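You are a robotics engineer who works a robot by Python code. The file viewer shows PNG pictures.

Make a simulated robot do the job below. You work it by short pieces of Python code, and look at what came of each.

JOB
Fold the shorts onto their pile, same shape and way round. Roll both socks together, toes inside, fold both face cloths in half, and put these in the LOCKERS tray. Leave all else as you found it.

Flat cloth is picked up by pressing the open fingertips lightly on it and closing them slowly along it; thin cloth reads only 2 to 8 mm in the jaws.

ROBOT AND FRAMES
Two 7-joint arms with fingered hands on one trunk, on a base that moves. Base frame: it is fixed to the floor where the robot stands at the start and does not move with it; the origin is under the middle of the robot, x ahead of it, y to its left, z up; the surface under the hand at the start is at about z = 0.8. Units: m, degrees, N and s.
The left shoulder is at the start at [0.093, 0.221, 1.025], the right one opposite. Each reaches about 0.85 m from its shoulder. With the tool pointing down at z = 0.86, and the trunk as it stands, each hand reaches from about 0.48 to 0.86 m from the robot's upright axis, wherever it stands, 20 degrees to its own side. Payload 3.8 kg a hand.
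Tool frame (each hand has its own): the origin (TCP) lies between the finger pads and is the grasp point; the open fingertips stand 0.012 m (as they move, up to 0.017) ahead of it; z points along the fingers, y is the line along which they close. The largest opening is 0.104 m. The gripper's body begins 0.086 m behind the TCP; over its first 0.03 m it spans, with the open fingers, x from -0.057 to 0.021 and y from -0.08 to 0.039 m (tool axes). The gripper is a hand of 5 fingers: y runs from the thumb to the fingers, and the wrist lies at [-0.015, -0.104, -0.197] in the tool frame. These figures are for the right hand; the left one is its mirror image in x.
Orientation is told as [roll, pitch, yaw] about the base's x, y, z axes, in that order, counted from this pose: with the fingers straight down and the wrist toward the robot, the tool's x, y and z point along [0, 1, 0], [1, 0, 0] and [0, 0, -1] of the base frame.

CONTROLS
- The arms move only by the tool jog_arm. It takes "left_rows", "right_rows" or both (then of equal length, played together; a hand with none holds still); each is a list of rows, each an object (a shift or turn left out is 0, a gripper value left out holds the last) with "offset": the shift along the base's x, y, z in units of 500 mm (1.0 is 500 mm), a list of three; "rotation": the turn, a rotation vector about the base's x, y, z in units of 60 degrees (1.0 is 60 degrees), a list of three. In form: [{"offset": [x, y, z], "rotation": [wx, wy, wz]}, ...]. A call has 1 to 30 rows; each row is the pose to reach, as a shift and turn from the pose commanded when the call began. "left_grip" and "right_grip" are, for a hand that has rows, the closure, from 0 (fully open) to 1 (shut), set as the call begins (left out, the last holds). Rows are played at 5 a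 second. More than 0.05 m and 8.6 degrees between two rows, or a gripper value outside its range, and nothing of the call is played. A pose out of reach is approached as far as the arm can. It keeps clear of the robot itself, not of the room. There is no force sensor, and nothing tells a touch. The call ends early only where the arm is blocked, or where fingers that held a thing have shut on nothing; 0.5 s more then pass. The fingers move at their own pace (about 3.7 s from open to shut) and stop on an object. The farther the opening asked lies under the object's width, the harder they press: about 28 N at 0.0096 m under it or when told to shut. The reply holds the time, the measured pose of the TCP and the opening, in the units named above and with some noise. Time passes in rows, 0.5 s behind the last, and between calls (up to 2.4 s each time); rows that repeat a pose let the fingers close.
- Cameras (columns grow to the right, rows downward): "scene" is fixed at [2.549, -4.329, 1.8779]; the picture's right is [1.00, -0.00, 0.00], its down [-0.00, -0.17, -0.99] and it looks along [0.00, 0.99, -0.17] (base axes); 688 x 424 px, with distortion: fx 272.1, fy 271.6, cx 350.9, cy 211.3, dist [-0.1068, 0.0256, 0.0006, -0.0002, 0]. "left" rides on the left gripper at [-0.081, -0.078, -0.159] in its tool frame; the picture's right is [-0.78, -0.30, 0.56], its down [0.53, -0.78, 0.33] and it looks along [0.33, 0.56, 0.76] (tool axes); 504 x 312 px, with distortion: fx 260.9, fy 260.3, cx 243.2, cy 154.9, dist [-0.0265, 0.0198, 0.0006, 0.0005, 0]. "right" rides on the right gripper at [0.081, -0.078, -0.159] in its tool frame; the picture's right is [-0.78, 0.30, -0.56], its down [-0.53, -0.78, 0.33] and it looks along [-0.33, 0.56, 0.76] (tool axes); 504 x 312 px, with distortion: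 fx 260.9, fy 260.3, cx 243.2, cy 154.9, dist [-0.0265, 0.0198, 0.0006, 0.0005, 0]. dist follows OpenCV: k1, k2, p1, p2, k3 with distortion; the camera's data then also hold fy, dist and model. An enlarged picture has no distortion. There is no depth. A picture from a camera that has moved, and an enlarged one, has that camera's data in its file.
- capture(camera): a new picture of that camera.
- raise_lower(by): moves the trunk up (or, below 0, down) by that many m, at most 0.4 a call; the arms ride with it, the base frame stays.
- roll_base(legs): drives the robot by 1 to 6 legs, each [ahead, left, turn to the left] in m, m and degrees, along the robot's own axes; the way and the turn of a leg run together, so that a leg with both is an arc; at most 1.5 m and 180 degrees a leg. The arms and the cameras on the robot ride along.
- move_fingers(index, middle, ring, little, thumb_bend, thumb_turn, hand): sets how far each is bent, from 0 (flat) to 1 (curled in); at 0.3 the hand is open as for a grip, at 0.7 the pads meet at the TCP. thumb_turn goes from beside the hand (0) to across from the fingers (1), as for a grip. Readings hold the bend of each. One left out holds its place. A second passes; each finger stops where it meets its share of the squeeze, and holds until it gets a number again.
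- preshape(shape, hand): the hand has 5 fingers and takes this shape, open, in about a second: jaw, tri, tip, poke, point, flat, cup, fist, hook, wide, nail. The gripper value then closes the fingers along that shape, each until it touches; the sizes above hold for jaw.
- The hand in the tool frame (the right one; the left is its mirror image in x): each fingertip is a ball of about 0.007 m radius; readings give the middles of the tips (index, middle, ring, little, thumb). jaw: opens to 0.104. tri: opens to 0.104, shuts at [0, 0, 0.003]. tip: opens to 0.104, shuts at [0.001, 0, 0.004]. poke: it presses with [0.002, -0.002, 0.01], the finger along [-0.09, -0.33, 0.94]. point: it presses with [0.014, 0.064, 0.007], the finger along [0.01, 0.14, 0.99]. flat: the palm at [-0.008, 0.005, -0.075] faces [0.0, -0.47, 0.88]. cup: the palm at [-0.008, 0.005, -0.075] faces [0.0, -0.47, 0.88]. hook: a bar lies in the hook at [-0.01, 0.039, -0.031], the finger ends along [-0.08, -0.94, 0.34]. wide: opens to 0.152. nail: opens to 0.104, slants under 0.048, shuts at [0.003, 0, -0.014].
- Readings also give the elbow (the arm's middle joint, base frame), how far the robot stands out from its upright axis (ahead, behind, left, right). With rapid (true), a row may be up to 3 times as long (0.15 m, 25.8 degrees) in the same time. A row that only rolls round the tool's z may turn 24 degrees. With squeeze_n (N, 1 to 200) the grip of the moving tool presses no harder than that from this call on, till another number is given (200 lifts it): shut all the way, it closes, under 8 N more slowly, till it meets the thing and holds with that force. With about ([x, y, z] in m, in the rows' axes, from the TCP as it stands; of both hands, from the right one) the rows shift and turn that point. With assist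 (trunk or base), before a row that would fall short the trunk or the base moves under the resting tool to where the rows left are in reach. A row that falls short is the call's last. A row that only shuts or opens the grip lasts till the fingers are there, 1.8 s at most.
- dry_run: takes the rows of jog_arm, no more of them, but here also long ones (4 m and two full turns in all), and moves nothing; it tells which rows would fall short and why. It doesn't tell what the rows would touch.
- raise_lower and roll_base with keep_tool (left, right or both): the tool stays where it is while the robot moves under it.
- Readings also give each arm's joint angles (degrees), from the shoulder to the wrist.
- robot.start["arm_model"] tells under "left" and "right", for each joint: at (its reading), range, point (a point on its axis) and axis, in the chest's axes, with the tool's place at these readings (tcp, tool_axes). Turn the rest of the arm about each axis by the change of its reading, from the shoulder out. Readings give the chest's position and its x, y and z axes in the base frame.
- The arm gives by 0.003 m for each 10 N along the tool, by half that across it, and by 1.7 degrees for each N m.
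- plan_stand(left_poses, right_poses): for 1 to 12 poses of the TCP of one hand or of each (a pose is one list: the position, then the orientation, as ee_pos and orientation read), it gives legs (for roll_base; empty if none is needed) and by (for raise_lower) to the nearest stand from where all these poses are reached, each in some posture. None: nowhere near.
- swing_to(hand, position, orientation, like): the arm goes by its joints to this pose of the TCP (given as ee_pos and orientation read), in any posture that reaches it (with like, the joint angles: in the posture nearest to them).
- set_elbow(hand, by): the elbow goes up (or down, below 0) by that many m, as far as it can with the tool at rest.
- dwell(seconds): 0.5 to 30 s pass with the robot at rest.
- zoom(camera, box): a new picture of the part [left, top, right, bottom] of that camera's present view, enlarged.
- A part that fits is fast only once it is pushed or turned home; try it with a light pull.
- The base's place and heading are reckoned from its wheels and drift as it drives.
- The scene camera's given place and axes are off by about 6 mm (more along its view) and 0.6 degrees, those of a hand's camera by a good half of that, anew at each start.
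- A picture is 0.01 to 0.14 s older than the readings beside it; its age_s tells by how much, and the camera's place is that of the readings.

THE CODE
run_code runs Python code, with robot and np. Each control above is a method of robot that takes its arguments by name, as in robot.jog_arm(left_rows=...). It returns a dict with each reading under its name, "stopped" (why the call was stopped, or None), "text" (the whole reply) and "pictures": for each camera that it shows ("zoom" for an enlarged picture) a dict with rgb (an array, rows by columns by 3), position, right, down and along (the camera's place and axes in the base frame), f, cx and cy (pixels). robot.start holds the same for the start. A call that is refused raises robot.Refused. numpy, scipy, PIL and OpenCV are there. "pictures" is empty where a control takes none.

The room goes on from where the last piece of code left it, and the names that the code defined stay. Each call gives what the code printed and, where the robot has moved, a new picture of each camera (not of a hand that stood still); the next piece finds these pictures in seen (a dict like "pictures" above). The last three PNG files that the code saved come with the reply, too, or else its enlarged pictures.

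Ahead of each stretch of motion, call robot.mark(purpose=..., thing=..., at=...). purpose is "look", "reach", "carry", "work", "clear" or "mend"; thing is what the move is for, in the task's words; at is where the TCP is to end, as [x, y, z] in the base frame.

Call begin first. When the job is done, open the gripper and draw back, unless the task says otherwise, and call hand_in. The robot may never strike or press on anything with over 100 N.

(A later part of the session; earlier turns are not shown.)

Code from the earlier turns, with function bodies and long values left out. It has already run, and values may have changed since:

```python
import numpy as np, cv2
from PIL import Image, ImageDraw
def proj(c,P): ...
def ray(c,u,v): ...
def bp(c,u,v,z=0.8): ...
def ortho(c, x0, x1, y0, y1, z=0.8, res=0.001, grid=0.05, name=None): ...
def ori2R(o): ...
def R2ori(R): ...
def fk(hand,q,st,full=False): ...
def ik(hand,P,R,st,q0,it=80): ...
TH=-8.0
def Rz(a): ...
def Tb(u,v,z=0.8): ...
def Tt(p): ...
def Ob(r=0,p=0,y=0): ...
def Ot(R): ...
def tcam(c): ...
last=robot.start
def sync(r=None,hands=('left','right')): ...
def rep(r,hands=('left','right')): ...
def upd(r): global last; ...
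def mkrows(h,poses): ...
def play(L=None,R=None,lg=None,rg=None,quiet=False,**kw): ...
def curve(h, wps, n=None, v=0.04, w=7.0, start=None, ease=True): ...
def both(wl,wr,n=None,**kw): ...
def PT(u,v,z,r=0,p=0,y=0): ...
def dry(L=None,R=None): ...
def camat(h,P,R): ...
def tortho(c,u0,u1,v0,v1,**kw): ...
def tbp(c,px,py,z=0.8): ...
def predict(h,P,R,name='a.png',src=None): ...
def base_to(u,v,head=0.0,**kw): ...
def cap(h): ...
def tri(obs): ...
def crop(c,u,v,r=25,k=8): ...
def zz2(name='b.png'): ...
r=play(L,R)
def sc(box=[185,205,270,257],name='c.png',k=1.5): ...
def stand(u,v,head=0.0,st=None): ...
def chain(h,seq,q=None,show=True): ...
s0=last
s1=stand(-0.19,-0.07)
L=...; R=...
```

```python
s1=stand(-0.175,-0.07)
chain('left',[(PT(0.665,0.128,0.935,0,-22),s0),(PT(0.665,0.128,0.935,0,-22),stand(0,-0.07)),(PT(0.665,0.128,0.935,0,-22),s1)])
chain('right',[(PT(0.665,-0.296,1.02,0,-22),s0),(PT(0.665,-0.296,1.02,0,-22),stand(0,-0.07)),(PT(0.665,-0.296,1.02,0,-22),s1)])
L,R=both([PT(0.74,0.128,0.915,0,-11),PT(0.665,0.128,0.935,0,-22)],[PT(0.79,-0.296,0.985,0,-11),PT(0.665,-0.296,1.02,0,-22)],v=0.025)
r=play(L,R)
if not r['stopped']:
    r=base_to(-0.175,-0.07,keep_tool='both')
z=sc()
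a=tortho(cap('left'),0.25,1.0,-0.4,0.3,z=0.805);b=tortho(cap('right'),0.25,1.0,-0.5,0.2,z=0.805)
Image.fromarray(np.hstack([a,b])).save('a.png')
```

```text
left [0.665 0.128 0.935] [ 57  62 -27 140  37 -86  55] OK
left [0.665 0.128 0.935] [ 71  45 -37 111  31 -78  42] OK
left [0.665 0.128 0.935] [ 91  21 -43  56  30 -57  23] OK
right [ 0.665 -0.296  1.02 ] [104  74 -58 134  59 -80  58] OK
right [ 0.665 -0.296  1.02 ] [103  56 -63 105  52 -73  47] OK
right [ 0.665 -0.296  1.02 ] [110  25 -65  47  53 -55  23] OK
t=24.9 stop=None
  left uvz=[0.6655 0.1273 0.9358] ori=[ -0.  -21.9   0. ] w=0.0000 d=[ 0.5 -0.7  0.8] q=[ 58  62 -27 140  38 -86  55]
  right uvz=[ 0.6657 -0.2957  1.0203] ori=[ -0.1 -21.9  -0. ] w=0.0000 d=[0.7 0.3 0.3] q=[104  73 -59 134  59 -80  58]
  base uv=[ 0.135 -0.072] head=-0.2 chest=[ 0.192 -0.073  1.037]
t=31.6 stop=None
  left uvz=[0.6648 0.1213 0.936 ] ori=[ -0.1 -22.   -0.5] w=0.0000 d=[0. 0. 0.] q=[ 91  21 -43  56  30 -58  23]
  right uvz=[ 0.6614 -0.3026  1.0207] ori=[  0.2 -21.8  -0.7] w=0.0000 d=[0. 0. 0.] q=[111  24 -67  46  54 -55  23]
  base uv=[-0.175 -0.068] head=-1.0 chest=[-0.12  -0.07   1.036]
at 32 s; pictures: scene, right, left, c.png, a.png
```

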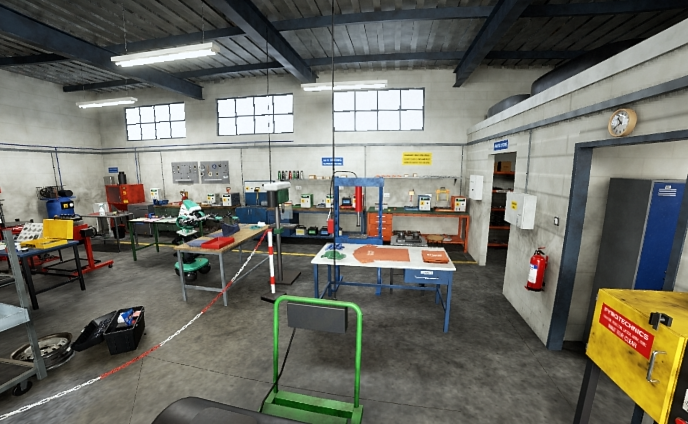

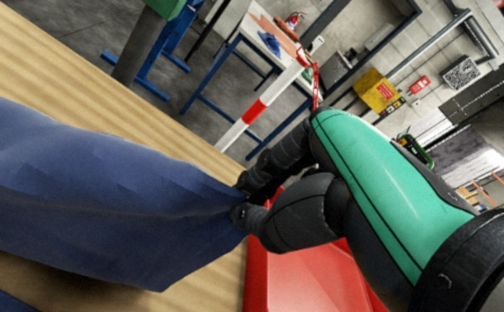

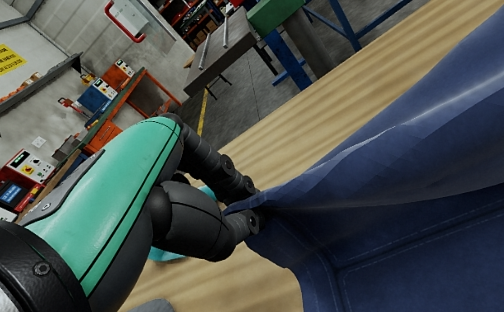

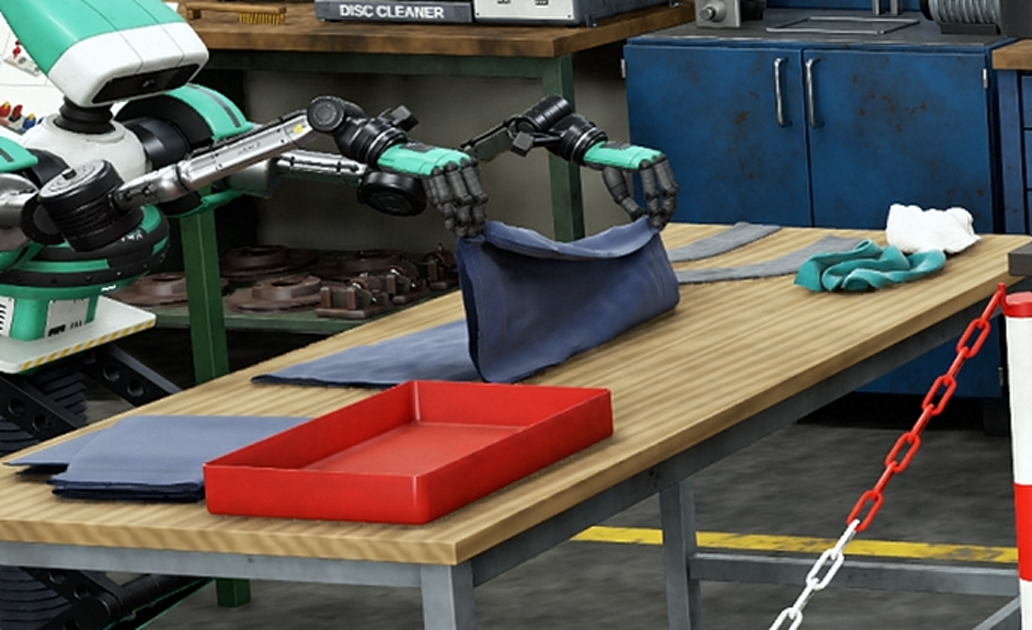

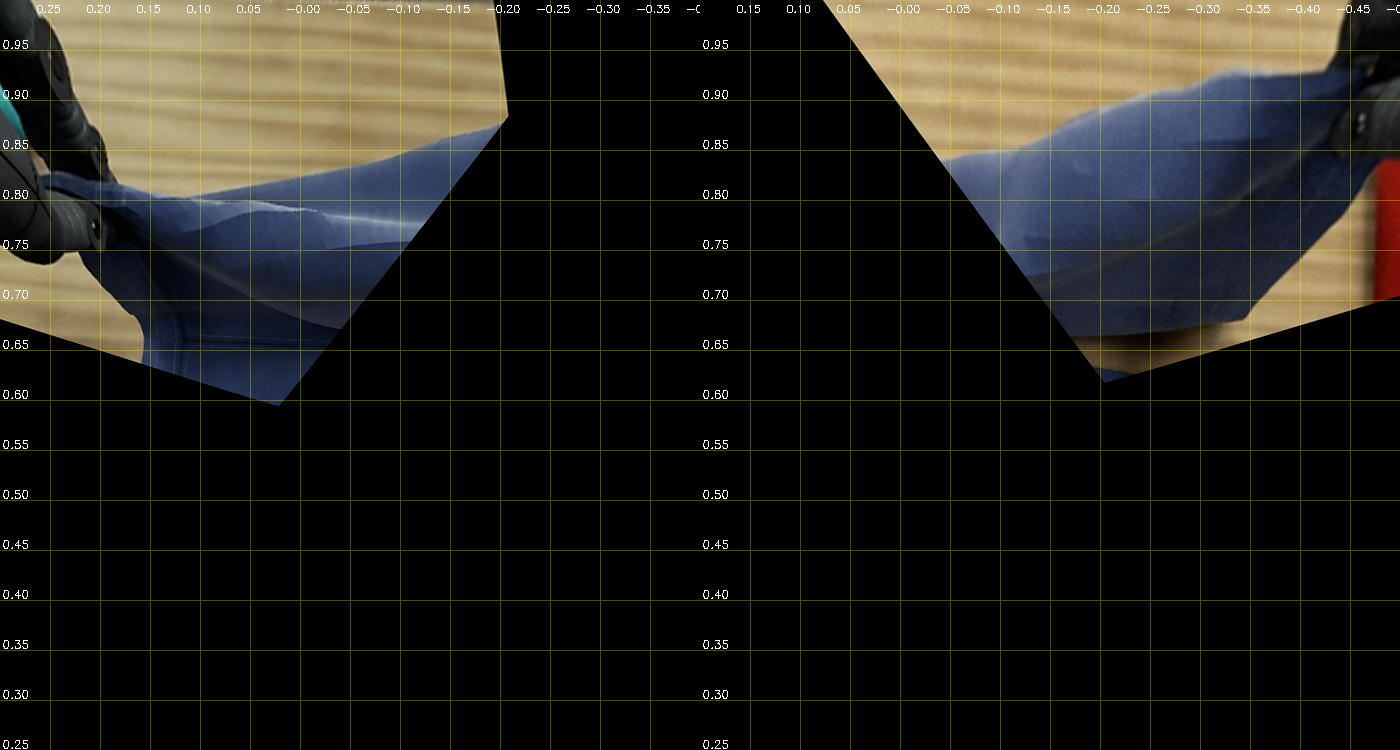

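```python
L,R=both([PT(0.57,0.127,0.905,0,-26),PT(0.495,0.128,0.845,0,-28)],[PT(0.51,-0.297,0.96,0,-26),PT(0.38,-0.296,0.85,0,-28)],v=0.025)
dry(L,R)
r=play(L,R)
z=sc([185,215,255,257],k=2)
a=tortho(cap('left'),0.25,0.8,-0.3,0.3,z=0.81);b=tortho(cap('right'),0.25,0.8,-0.5,0.1,z=0.81)
Image.fromarray(np.hstack([a,b])).save('a.png')
```

```text
every row is in reach
left fingertips at the last pose, as now bent (base frame): [[0.513, 0.05, 0.842], [0.513, 0.066, 0.841], [0.511, 0.085, 0.843], [0.51, 0.101, 0.856], [0.498, 0.057, 0.836]]
right fingertips at the last pose, as now bent (base frame): [[0.341, -0.341, 0.848], [0.337, -0.356, 0.847], [0.331, -0.373, 0.849], [0.324, -0.387, 0.861], [0.327, -0.345, 0.843]]
t=36.2 stop=None
  left uvz=[0.4949 0.1275 0.8452] ori=[ -0.2 -27.9   0. ] w=0.0000 d=[-0.1 -0.5  0.2] q=[ 56  48 -38 113  16 -63  50]
  right uvz=[ 0.3794 -0.2957  0.8497] ori=[  0.1 -28.1  -0.1] w=0.0000 d=[-0.6  0.3 -0.3] q=[ 78  77 -70 137  17 -60  77]
  base uv=[-0.175 -0.068] head=-1.0 chest=[-0.12  -0.07   1.036]
at 36 s; pictures: scene, right, left, c.png, a.png
```

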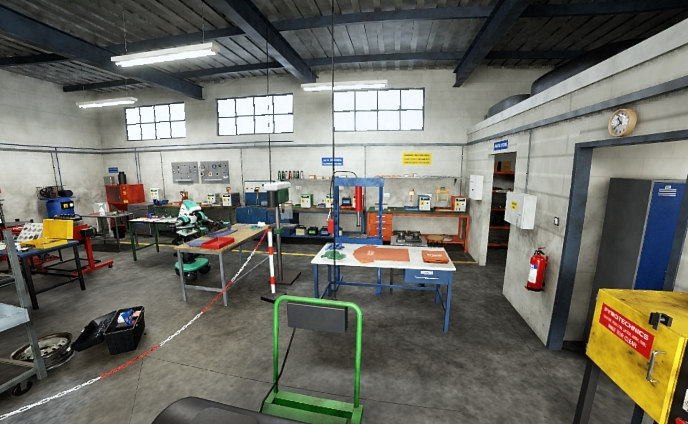

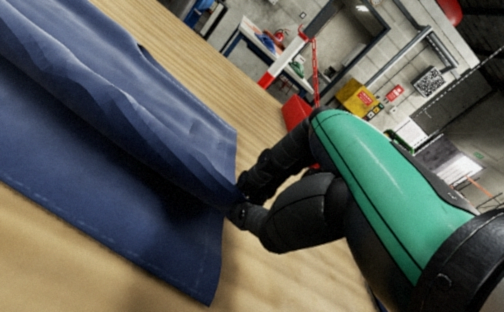

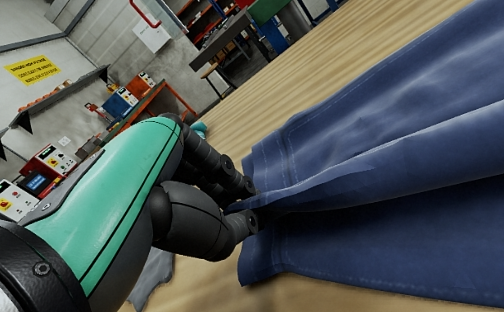

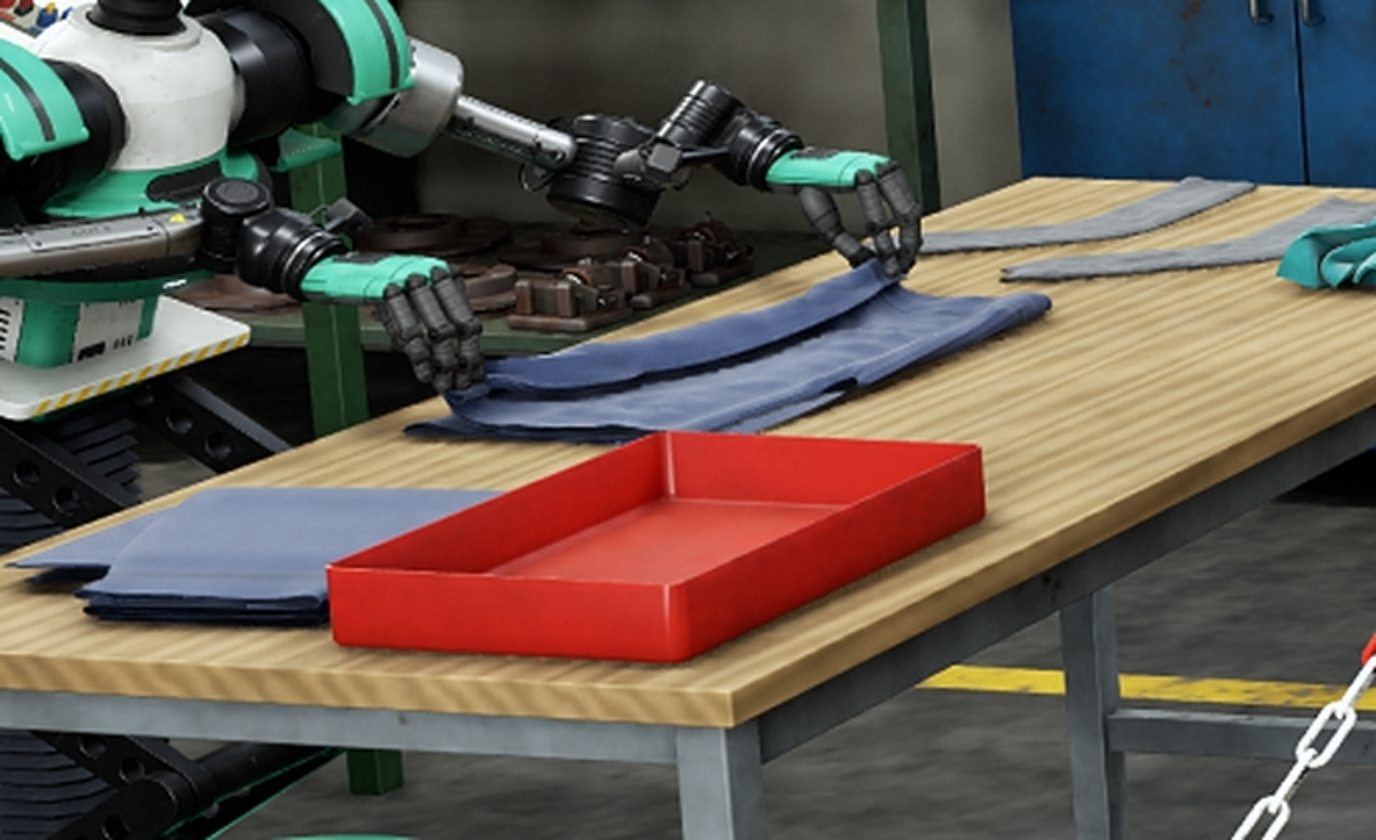

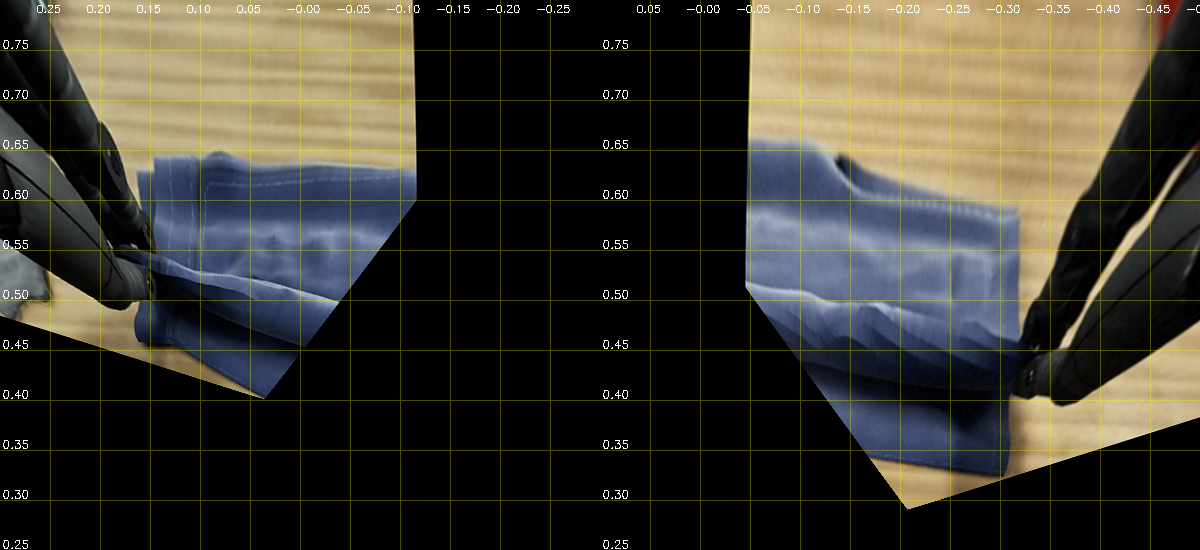

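```python
L,R=both([PT(0.488,0.130,0.838,0,-32)],[PT(0.378,-0.296,0.84,0,-32)],n=3)
r=play(L,R,quiet=True)
r=play([L[-1]]*7,[R[-1]]*7,lg=0.42,rg=0.42)
z=sc([185,215,255,257],k=2)
```

```text
t=39.6 stop=None
  left uvz=[0.4877 0.1297 0.8383] ori=[  0.  -31.9  -0.2] w=0.0612 d=[-0.3 -0.3  0.3] q=[ 51  50 -38 116  10 -59  54]
  right uvz=[ 0.377  -0.2961  0.8396] ori=[  0.1 -32.1  -0.2] w=0.0608 d=[-1.  -0.1 -0.4] q=[ 74  78 -72 138   7 -59  83]
  base uv=[-0.175 -0.068] head=-1.0 chest=[-0.12  -0.07   1.036]
at 40 s; pictures: scene, right, left, c.png
```

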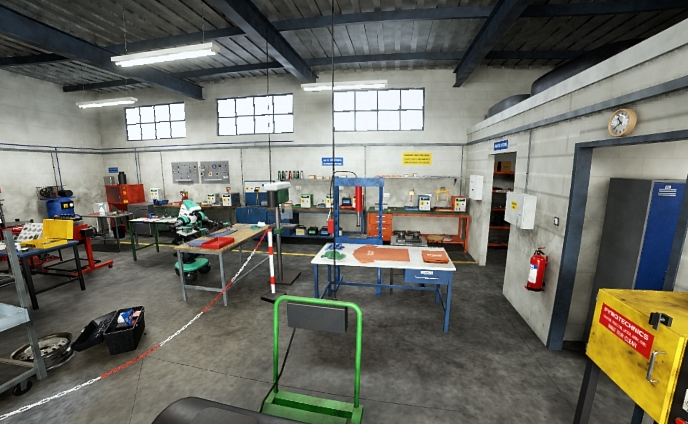

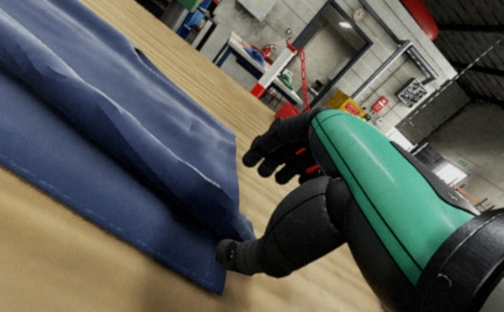

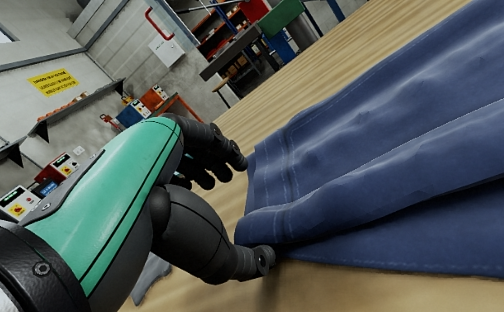

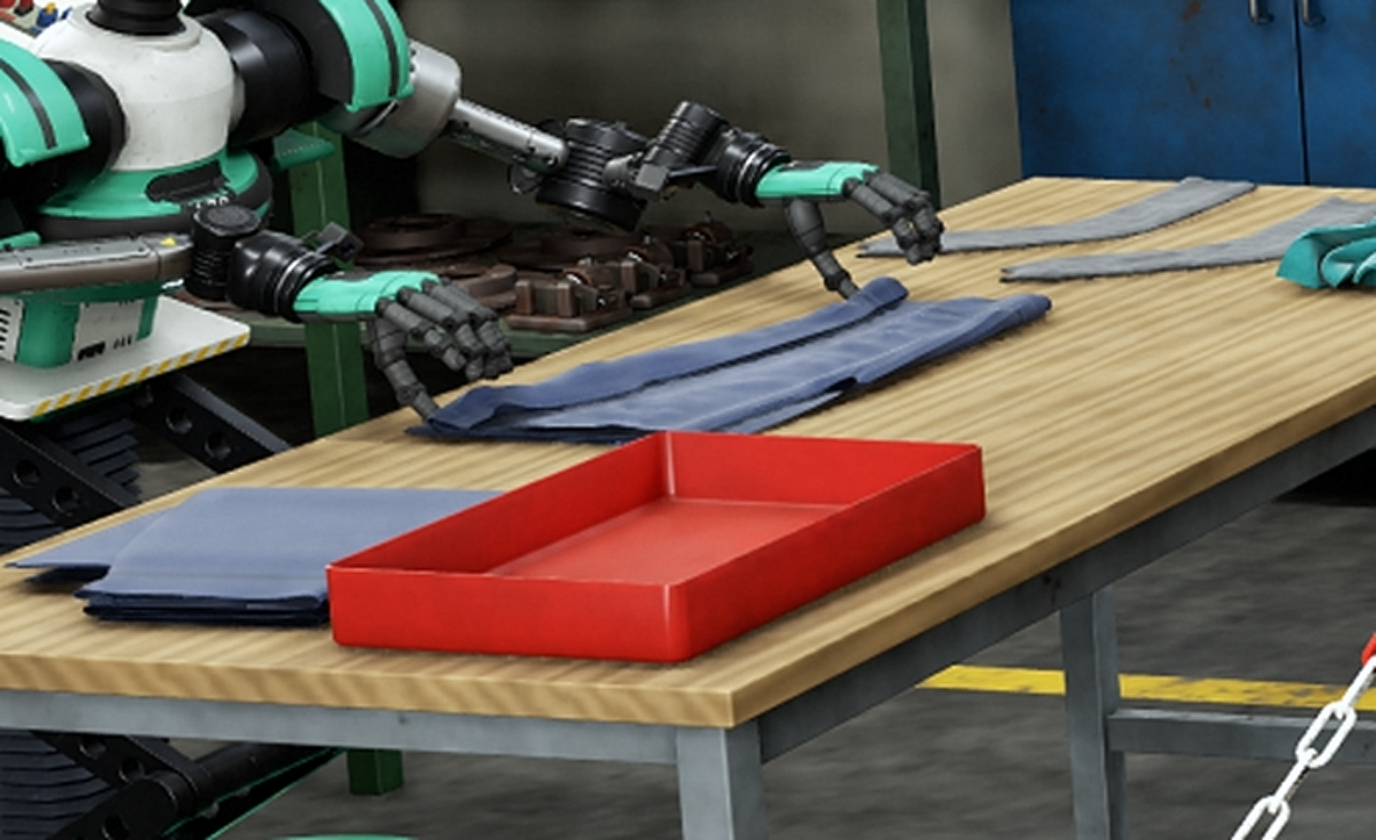

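```python
z1=robot.zoom(camera='left',box=[200,110,504,312])['pictures']['zoom']
z2=robot.zoom(camera='right',box=[0,90,304,312])['pictures']['zoom']
Image.fromarray(cv2.resize(np.hstack([z1['rgb'],z2['rgb']]),None,fx=1.4,fy=1.4,interpolation=cv2.INTER_CUBIC)).save('b.png')
a=tortho(cap('left'),0.25,0.8,-0.3,0.3,z=0.825);b=tortho(cap('right'),0.25,0.8,-0.5,0.1,z=0.825)
Image.fromarray(np.hstack([a,b])).save('a.png')
z=sc([195,222,240,248],k=2)
```

```text
at 40 s; pictures: b.png, a.png, c.png
```

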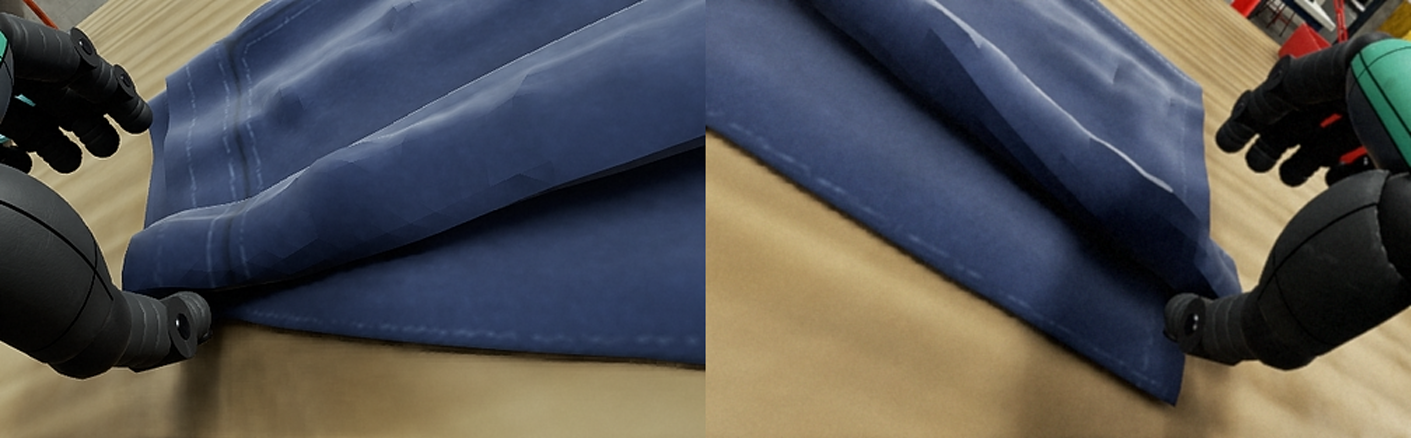

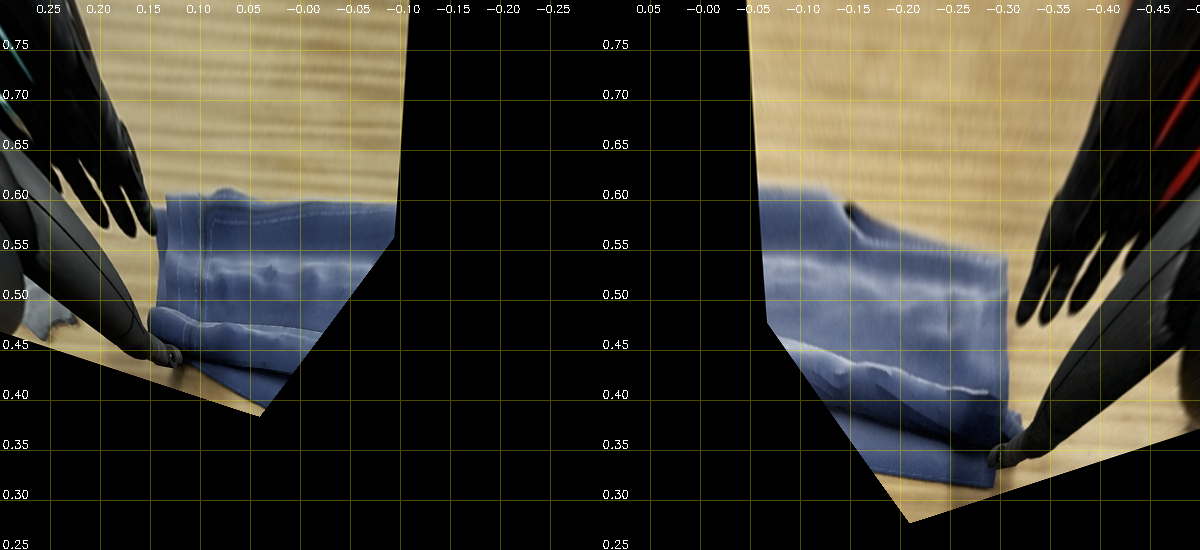

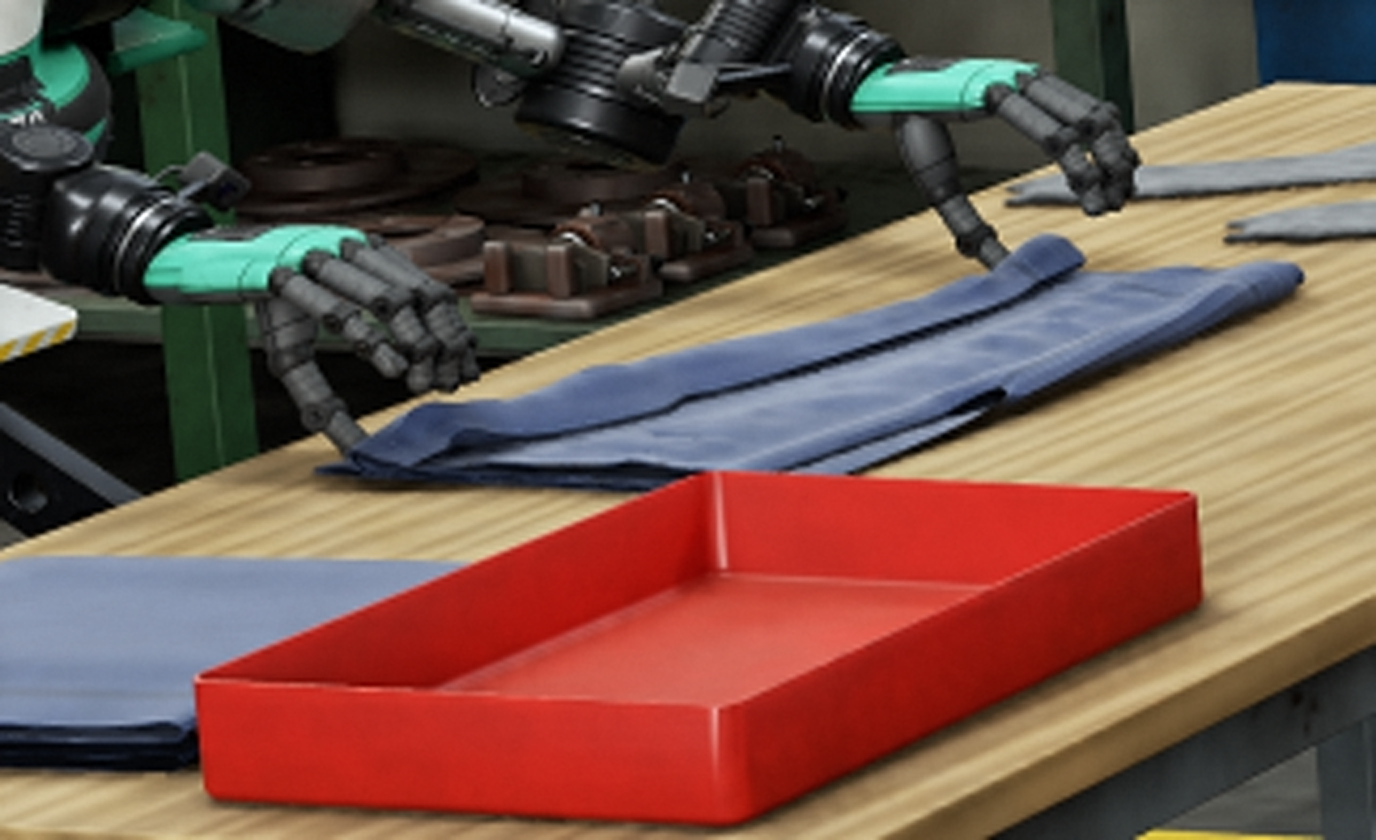

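```python
def tipPT(h,u,v,z,r=0,p=0,y=0,tip=None):
    # pose that puts a tool-frame point at u,v,z
    R=Ob(r,p,y);return (Tb(u,v,z)-R@np.array(tip),R)
tl=[0.003,0.058,0.0035];tr=[-0.003,0.058,0.0035]
robot.mark(purpose='mend',thing='shorts',at=Tb(0.29,-0.19,0.85).tolist())
L,R=both([PT(0.485,0.125,0.875,0,-24),tipPT('left',0.51,0.04,0.875,0,12,0,tl)],[PT(0.378,-0.29,0.878,0,-24),tipPT('right',0.47,-0.20,0.875,0,12,0,tr)],v=0.03)
dry(L,R)
r=play(L,R,lg=0.0,rg=0.0)
cl=cap('left');cr=cap('right')
a=tortho(cl,0.25,0.8,-0.3,0.3,z=0.82);b=tortho(cr,0.25,0.8,-0.5,0.1,z=0.82)
Image.fromarray(np.hstack([a,b])).save('a.png')
z=sc([195,222,240,248],k=1.5)
```

```text
every row is in reach
left fingertips at the last pose, as now bent (base frame): [[0.49, -0.037, 0.878], [0.491, -0.02, 0.879], [0.494, -0.005, 0.882], [0.502, 0.01, 0.894], [0.416, -0.021, 0.895]]
right fingertips at the last pose, as now bent (base frame): [[0.418, -0.252, 0.879], [0.416, -0.269, 0.879], [0.415, -0.285, 0.882], [0.418, -0.3, 0.894], [0.345, -0.248, 0.895]]
t=42.5 stop=None
  left uvz=[0.4544 0.0369 0.8894] ori=[ 0.  12.   0.2] w=0.0961 d=[ 0.4 -0.1 -1.1] q=[  84   23  -43   88   44 -105   40]
  right uvz=[ 0.4131 -0.1976  0.8905] ori=[ 0.1 12.   0. ] w=0.0984 d=[-0.9 -0.6  0. ] q=[101  39 -69  98  67 -93  53]
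  base uv=[-0.175 -0.068] head=-1.0 chest=[-0.12  -0.07   1.036]
at 43 s; pictures: scene, right, left, a.png, c.png
```

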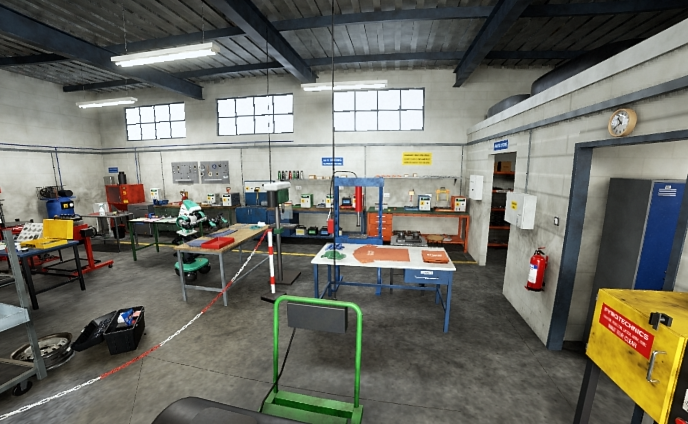

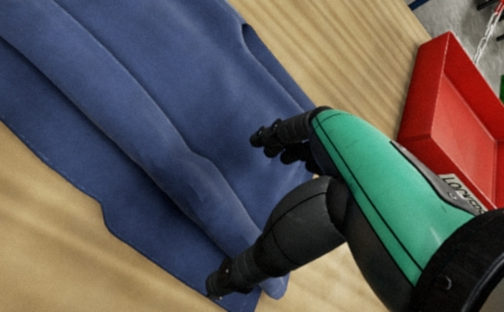

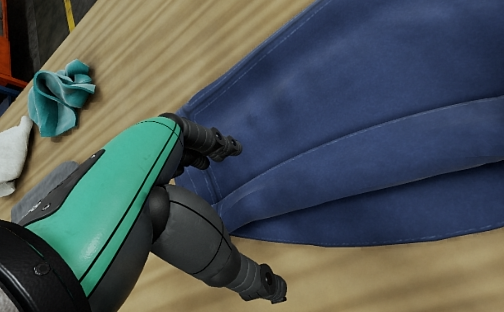

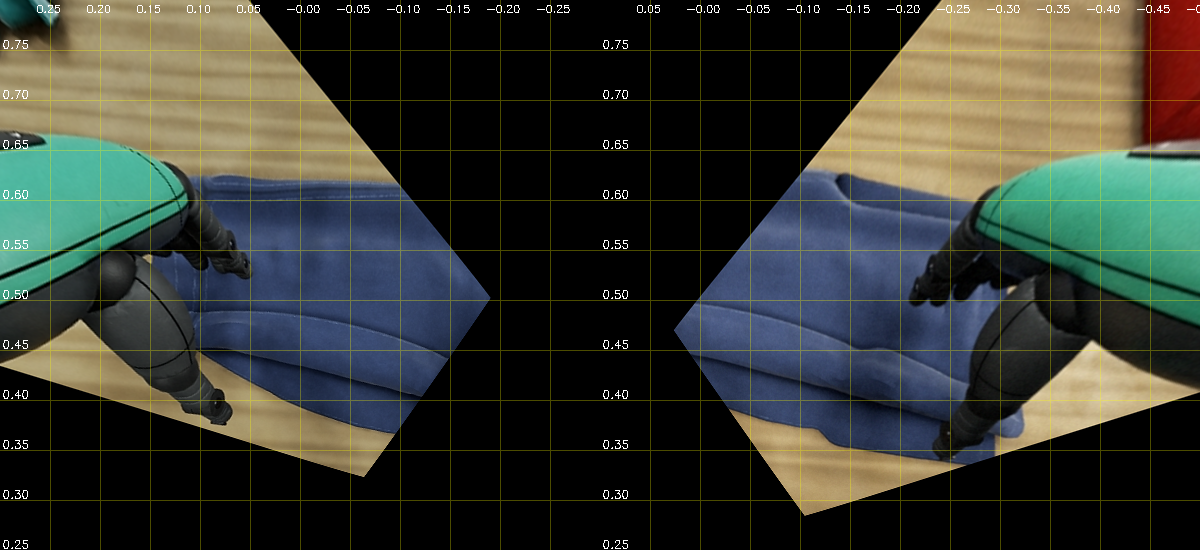

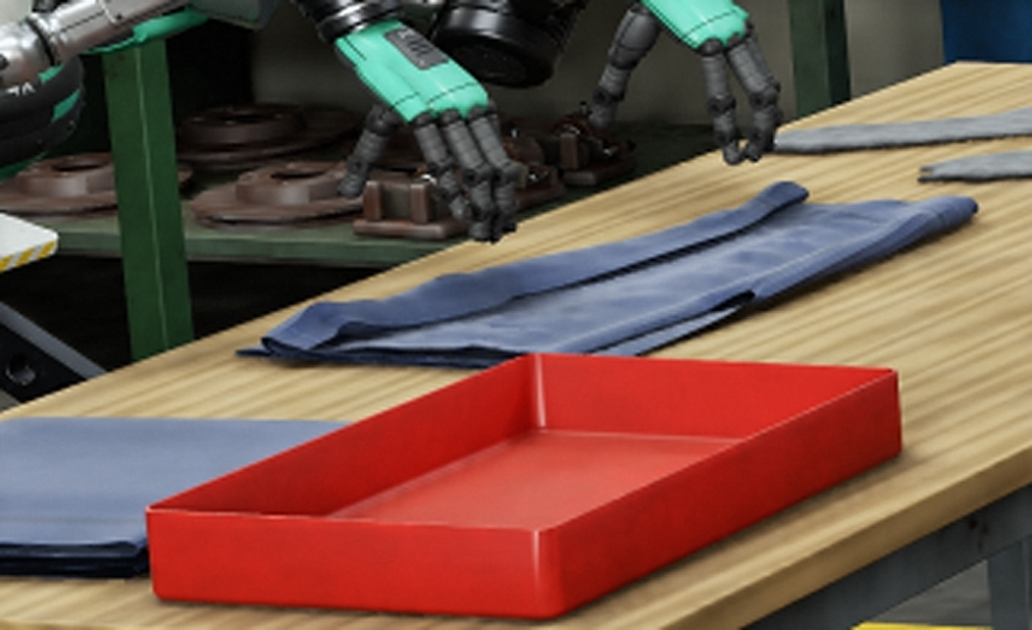

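```python
L,R=both([tipPT('left',0.508,0.045,0.826,0,12,0,tl),tipPT('left',0.495,0.045,0.8195,0,12,0,tl),tipPT('left',0.455,0.045,0.820,0,12,0,tl),tipPT('left',0.42,0.045,0.826,0,12,0,tl),tipPT('left',0.385,0.045,0.832,0,12,0,tl)],
         [tipPT('right',0.468,-0.21,0.826,0,13,0,tr),tipPT('right',0.452,-0.21,0.8195,0,14,0,tr),tipPT('right',0.40,-0.21,0.820,0,16,0,tr),tipPT('right',0.36,-0.21,0.826,0,18,0,tr),tipPT('right',0.32,-0.21,0.832,0,20,0,tr)],v=0.012)
dry(L,R)
r=play(L,R)
cl=cap('left');cr=cap('right')
a=tortho(cl,0.25,0.8,-0.3,0.3,z=0.815);b=tortho(cr,0.25,0.8,-0.5,0.1,z=0.815)
Image.fromarray(np.hstack([a,b])).save('a.png')
z=sc([195,222,240,248],k=1.5)
```

```text
every row is in reach
left fingertips at the last pose, as now bent (base frame): [[0.383, -0.017, 0.832], [0.389, -0.001, 0.831], [0.392, 0.015, 0.835], [0.396, 0.03, 0.854], [0.274, 0.004, 0.858]]
right fingertips at the last pose, as now bent (base frame): [[0.289, -0.244, 0.832], [0.287, -0.261, 0.831], [0.287, -0.277, 0.834], [0.286, -0.292, 0.853], [0.179, -0.234, 0.874]]
t=49.3 stop=None
  left uvz=[0.3288 0.0425 0.8464] ori=[ 0.1 12.   0.2] w=0.0961 d=[-0.2  0.5 -1.1] q=[  76   42  -50  120   54 -106   60]
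  right uvz=[ 0.2661 -0.2073  0.8546] ori=[-0.1 20.1 -0.2] w=0.0984 d=[-0.6 -0.3 -0.5] q=[ 94  53 -67 127  75 -99  68]
  base uv=[-0.175 -0.068] head=-1.0 chest=[-0.12  -0.07   1.036]
at 50 s; pictures: scene, right, left, a.png, c.png
```

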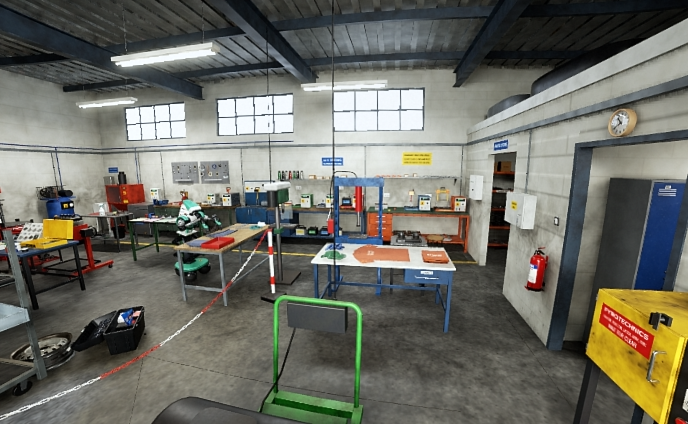

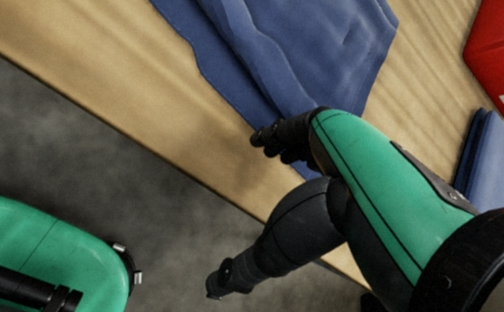

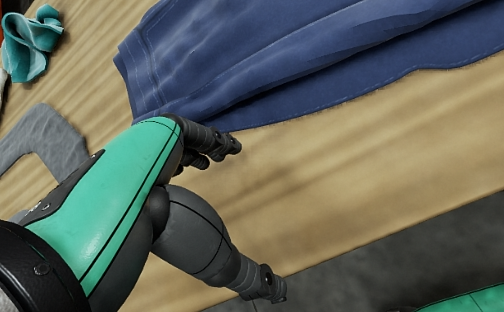

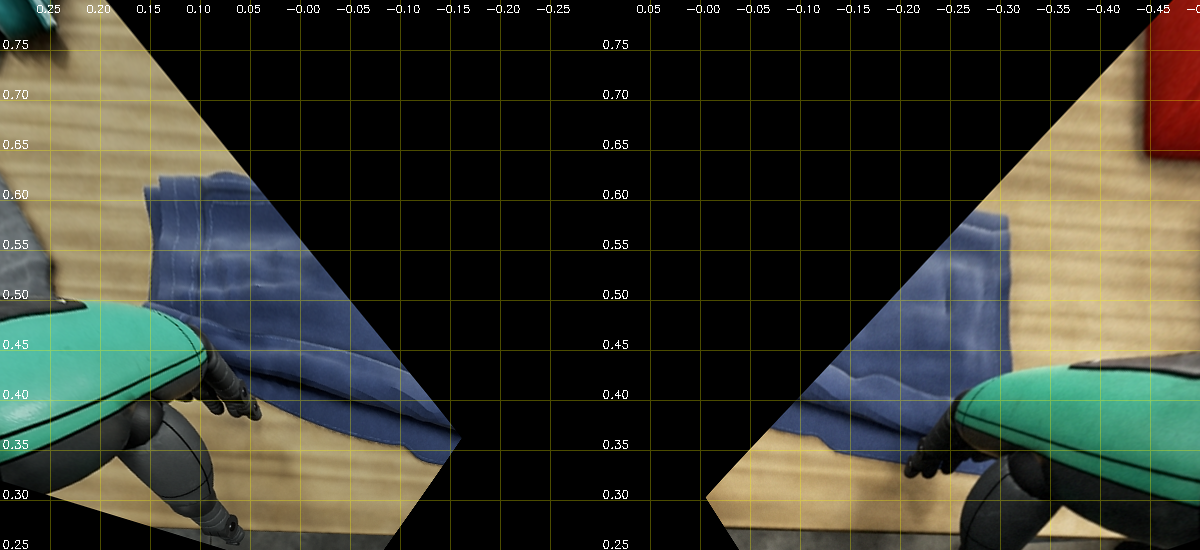

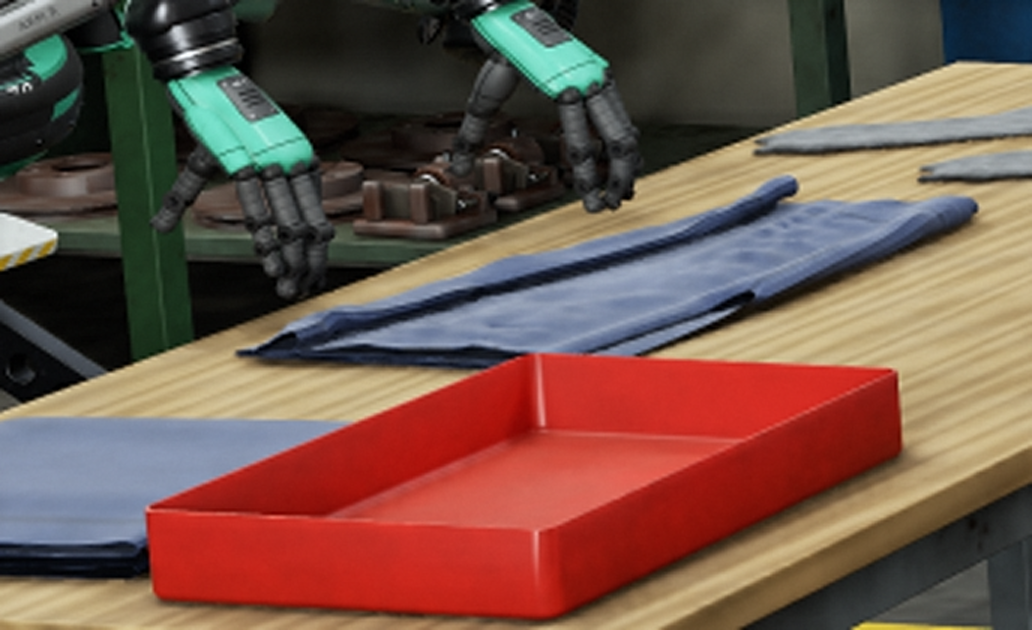

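```python
def Lt(u,z,p=16,v=0.05): return tipPT('left',u,v,z,0,p,0,tl)
def Rt(u,z,p=20,v=-0.21): return tipPT('right',u,v,z,0,p,0,tr)
L1,R1=both([Lt(0.42,0.865),Lt(0.485,0.86),Lt(0.50,0.83)],[Rt(0.355,0.865),Rt(0.43,0.86),Rt(0.445,0.83)],v=0.025)
sL,sR=L1[-1],R1[-1]
L2=curve('left',[Lt(0.492,0.8155),Lt(0.44,0.815),Lt(0.385,0.8145)],n=14,start=sL,ease=False)
R2=curve('right',[Rt(0.435,0.8155),Rt(0.38,0.815),Rt(0.31,0.8145)],n=14,start=sR,ease=False)
dry(L1+L2,R1+R2)
r=play(L1+L2,R1+R2)
cl=cap('left');cr=cap('right')
a=tortho(cl,0.25,0.8,-0.3,0.3,z=0.815);b=tortho(cr,0.25,0.8,-0.5,0.1,z=0.815)
Image.fromarray(np.hstack([a,b])).save('a.png')
z=sc([195,222,240,248],k=1.5)
```

```text
every row is in reach
left fingertips at the last pose, as now bent (base frame): [[0.386, -0.013, 0.815], [0.39, 0.004, 0.813], [0.393, 0.02, 0.817], [0.398, 0.035, 0.836], [0.277, 0.009, 0.849]]
right fingertips at the last pose, as now bent (base frame): [[0.279, -0.242, 0.815], [0.277, -0.259, 0.813], [0.277, -0.275, 0.817], [0.277, -0.291, 0.835], [0.169, -0.233, 0.857]]
t=56.6 stop=None
  left uvz=[0.3307 0.0472 0.8332] ori=[-0.2 16.1  0.1] w=0.0961 d=[ 0.4  0.2 -0.7] q=[  81   44  -57  117   60 -101   61]
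  right uvz=[ 0.2555 -0.2076  0.8368] ori=[-0.1 20.1 -0.2] w=0.0984 d=[-1.2 -0.6 -0.8] q=[ 92  55 -68 130  73 -97  69]
  base uv=[-0.175 -0.068] head=-1.0 chest=[-0.12  -0.07   1.036]
at 57 s; pictures: scene, right, left, a.png, c.png
```

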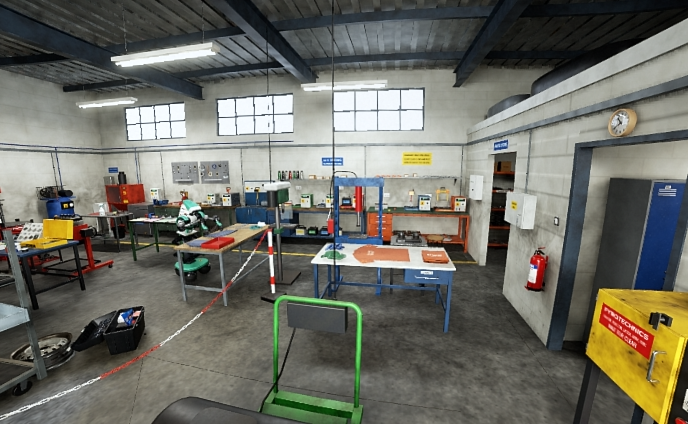

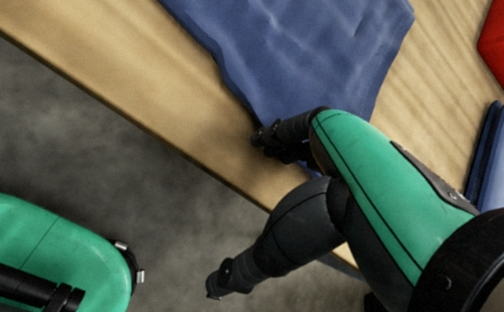

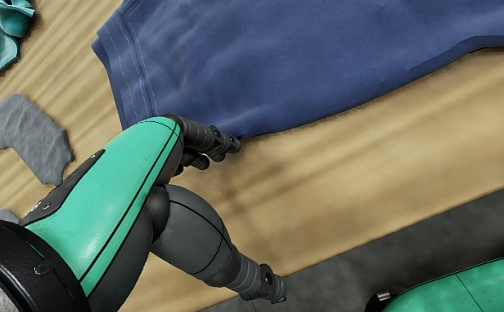

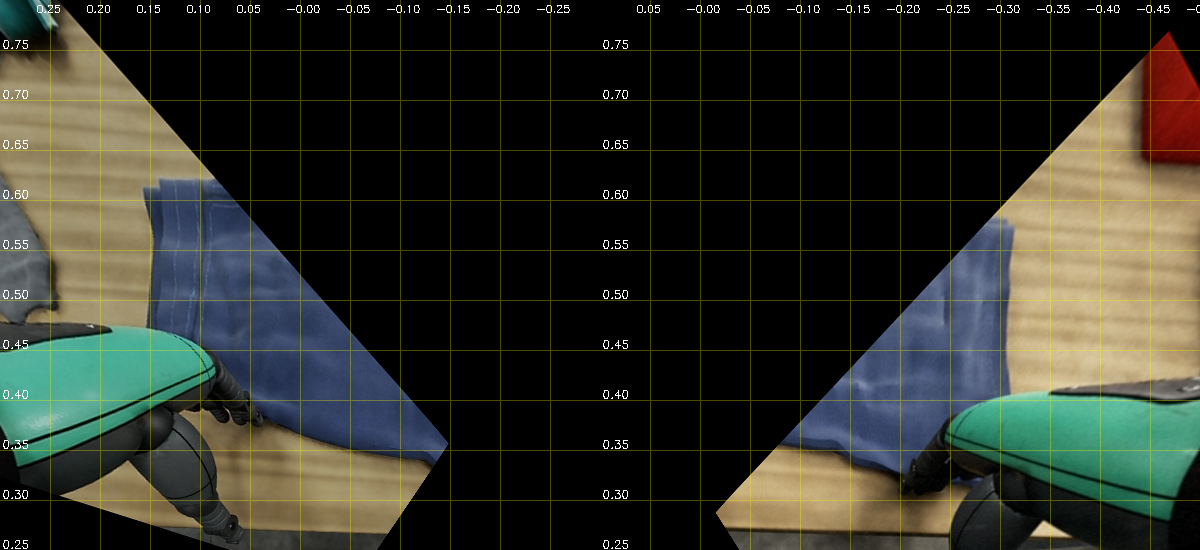

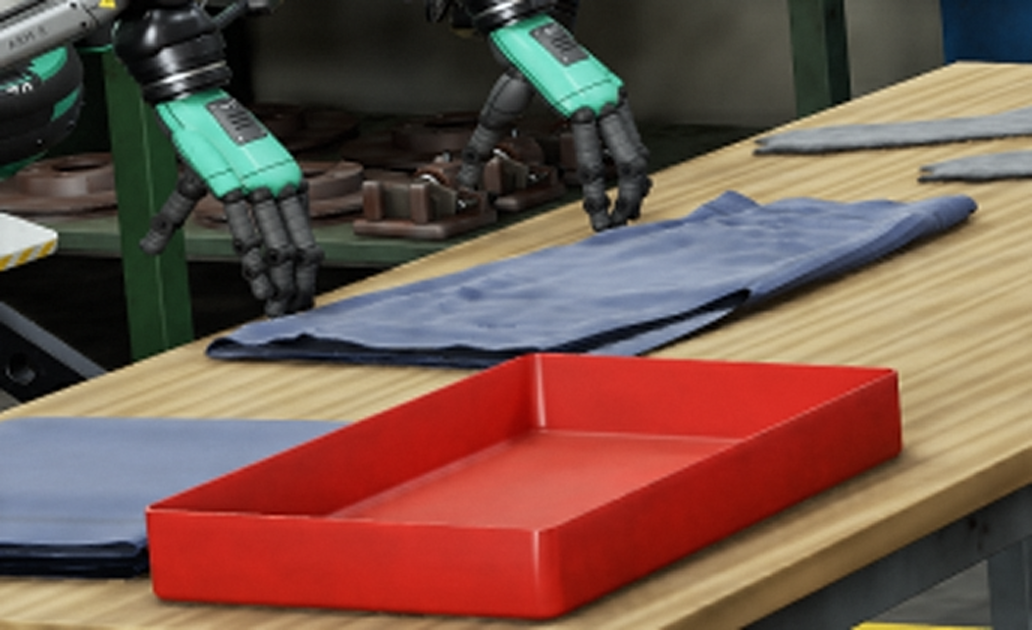

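```python
for b in [(0.0,-0.1),(0.0,0.0),(0.0,-0.2),(-0.06,-0.05)]:
    s1=stand(*b);print(b)
    chain('right',[(PT(0.5,-0.15,0.95,0,0,40),s1),(PT(0.535,0.1,0.92,0,0,90),s1),(PT(0.535,0.12,0.812,0,0,90),s1),(PT(0.535,-0.09,1.01,0,-25,90),s1),(PT(0.535,-0.22,0.93,0,-35,90),s1),(PT(0.535,-0.32,0.85,0,-40,90),s1)])
```

```text
(0.0, -0.1)
right [ 0.5  -0.15  0.95] [ 99  44 -60 118  77 -83  31] OK
right [0.535 0.1   0.92 ] [103  -5 -66  62  91 -76 -26] OK
right [0.535 0.12  0.812] [ 94  -7 -72  60  86 -67 -30] OK
right [ 0.535 -0.09   1.01 ] [ 90  32 -46  92 111 -73 -35] OK
right [ 0.535 -0.22   0.93 ] [ 67  49 -33  94 126 -74 -58] OK
right [ 0.535 -0.32   0.85 ] [ 54  54 -27  82 135 -84 -79] OK
(0.0, 0.0)
right [ 0.5  -0.15  0.95] [ 96  62 -55 121  87 -78  18] OK
right [0.535 0.1   0.92 ] [100  13 -65  80  95 -78 -26] OK
right [0.535 0.12  0.812] [ 90  13 -71  80  88 -69 -29] OK
right [ 0.535 -0.09   1.01 ] [ 88  45 -43  92 121 -79 -43] OK
right [ 0.535 -0.22   0.93 ] [ 67  59 -33  85 136 -84 -68] OK
right [ 0.535 -0.32   0.85 ] [ 61  58 -32  65 140 -97 -87] OK
(0.0, -0.2)
right [ 0.5  -0.15  0.95] [103  26 -65 110  70 -85  40] OK
right [0.535 0.1   0.92 ] [121 -21 -96  38 126 -59 -34] SHORT 0.019
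right [0.535 0.12  0.812] [106 -21 -93  40 111 -52 -33] SHORT 0.028
right [ 0.535 -0.09   1.01 ] [110  26 -74  85 125 -54 -36] OK
right [ 0.535 -0.22   0.93 ] [ 89  49 -66  97 137 -54 -60] OK
right [ 0.535 -0.32   0.85 ] [ 73  58 -60  91 148 -63 -83] OK
(-0.06, -0.05)
right [ 0.5  -0.15  0.95] [ 99  47 -60 107  80 -80  17] OK
right [0.535 0.1   0.92 ] [105  -4 -64  49  94 -79 -39] OK
right [0.535 0.12  0.812] [ 95  -6 -69  48  90 -70 -43] OK
right [ 0.535 -0.09   1.01 ] [ 93  30 -45  74 114 -81 -47] OK
right [ 0.535 -0.22   0.93 ] [ 76  43 -35  72 126 -86 -66] OK
right [ 0.535 -0.32   0.85 ] [ 71  44 -33  52 130 -98 -85] OK
at 57 s; pictures: none, as the robot has not moved
```

```python
robot.mark(purpose='reach',thing='shorts',at=Tb(0.535,0.12,0.812).tolist())
L,R=both([PT(0.335,0.08,0.89,0,12),PT(0.34,0.33,0.99,0,0,0)],[PT(0.27,-0.20,0.89,0,15,10),PT(0.39,0.07,0.95,0,0,90)])
dry(L,R)
r=play(L,R,rg=0.42)
r=base_to(-0.03,-0.07)
cr=cap('right')
tortho(cr,0.25,0.8,-0.3,0.4,z=0.812,name='a.png')
z=sc([195,215,250,248],k=1.5)
```

```text
every row is in reach
left fingertips at the last pose, as now bent (base frame): [[0.438, 0.266, 0.987], [0.442, 0.282, 0.987], [0.445, 0.298, 0.99], [0.444, 0.314, 1.009], [0.324, 0.288, 0.989]]
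right fingertips at the last pose, as now bent (base frame): [[0.398, 0.074, 0.947], [0.415, 0.072, 0.946], [0.431, 0.071, 0.95], [0.446, 0.065, 0.968], [0.387, -0.044, 0.949]]
t=60.8 stop=None
  left uvz=[0.3402 0.3305 0.99  ] ori=[-0.2  0.  -0.1] w=0.0961 d=[ 0.2  0.5 -0. ] q=[ 78  88 -32 110  85 -83  22]
  right uvz=[0.3891 0.0699 0.9499] ori=[ 0.2  0.  90.1] w=0.0616 d=[-0.9 -0.1 -0.1] q=[104   0 -61  60  92 -82 -32]
  base uv=[-0.175 -0.068] head=-1.0 chest=[-0.12  -0.07   1.036]
t=63.1 stop=None
  left uvz=[0.4862 0.335  0.9892] ori=[-0.1  0.1  0.6] w=0.0961 d=[0. 0. 0.] q=[ 78  88 -32 110  85 -83  22]
  right uvz=[0.538  0.0755 0.9493] ori=[ 0.2  0.  90.7] w=0.0616 d=[0. 0. 0.] q=[104   0 -61  60  92 -82 -32]
  base uv=[-0.028 -0.072] head=-0.4 chest=[ 0.031 -0.071  1.036]
at 63 s; pictures: scene, right, left, a.png, c.png
```

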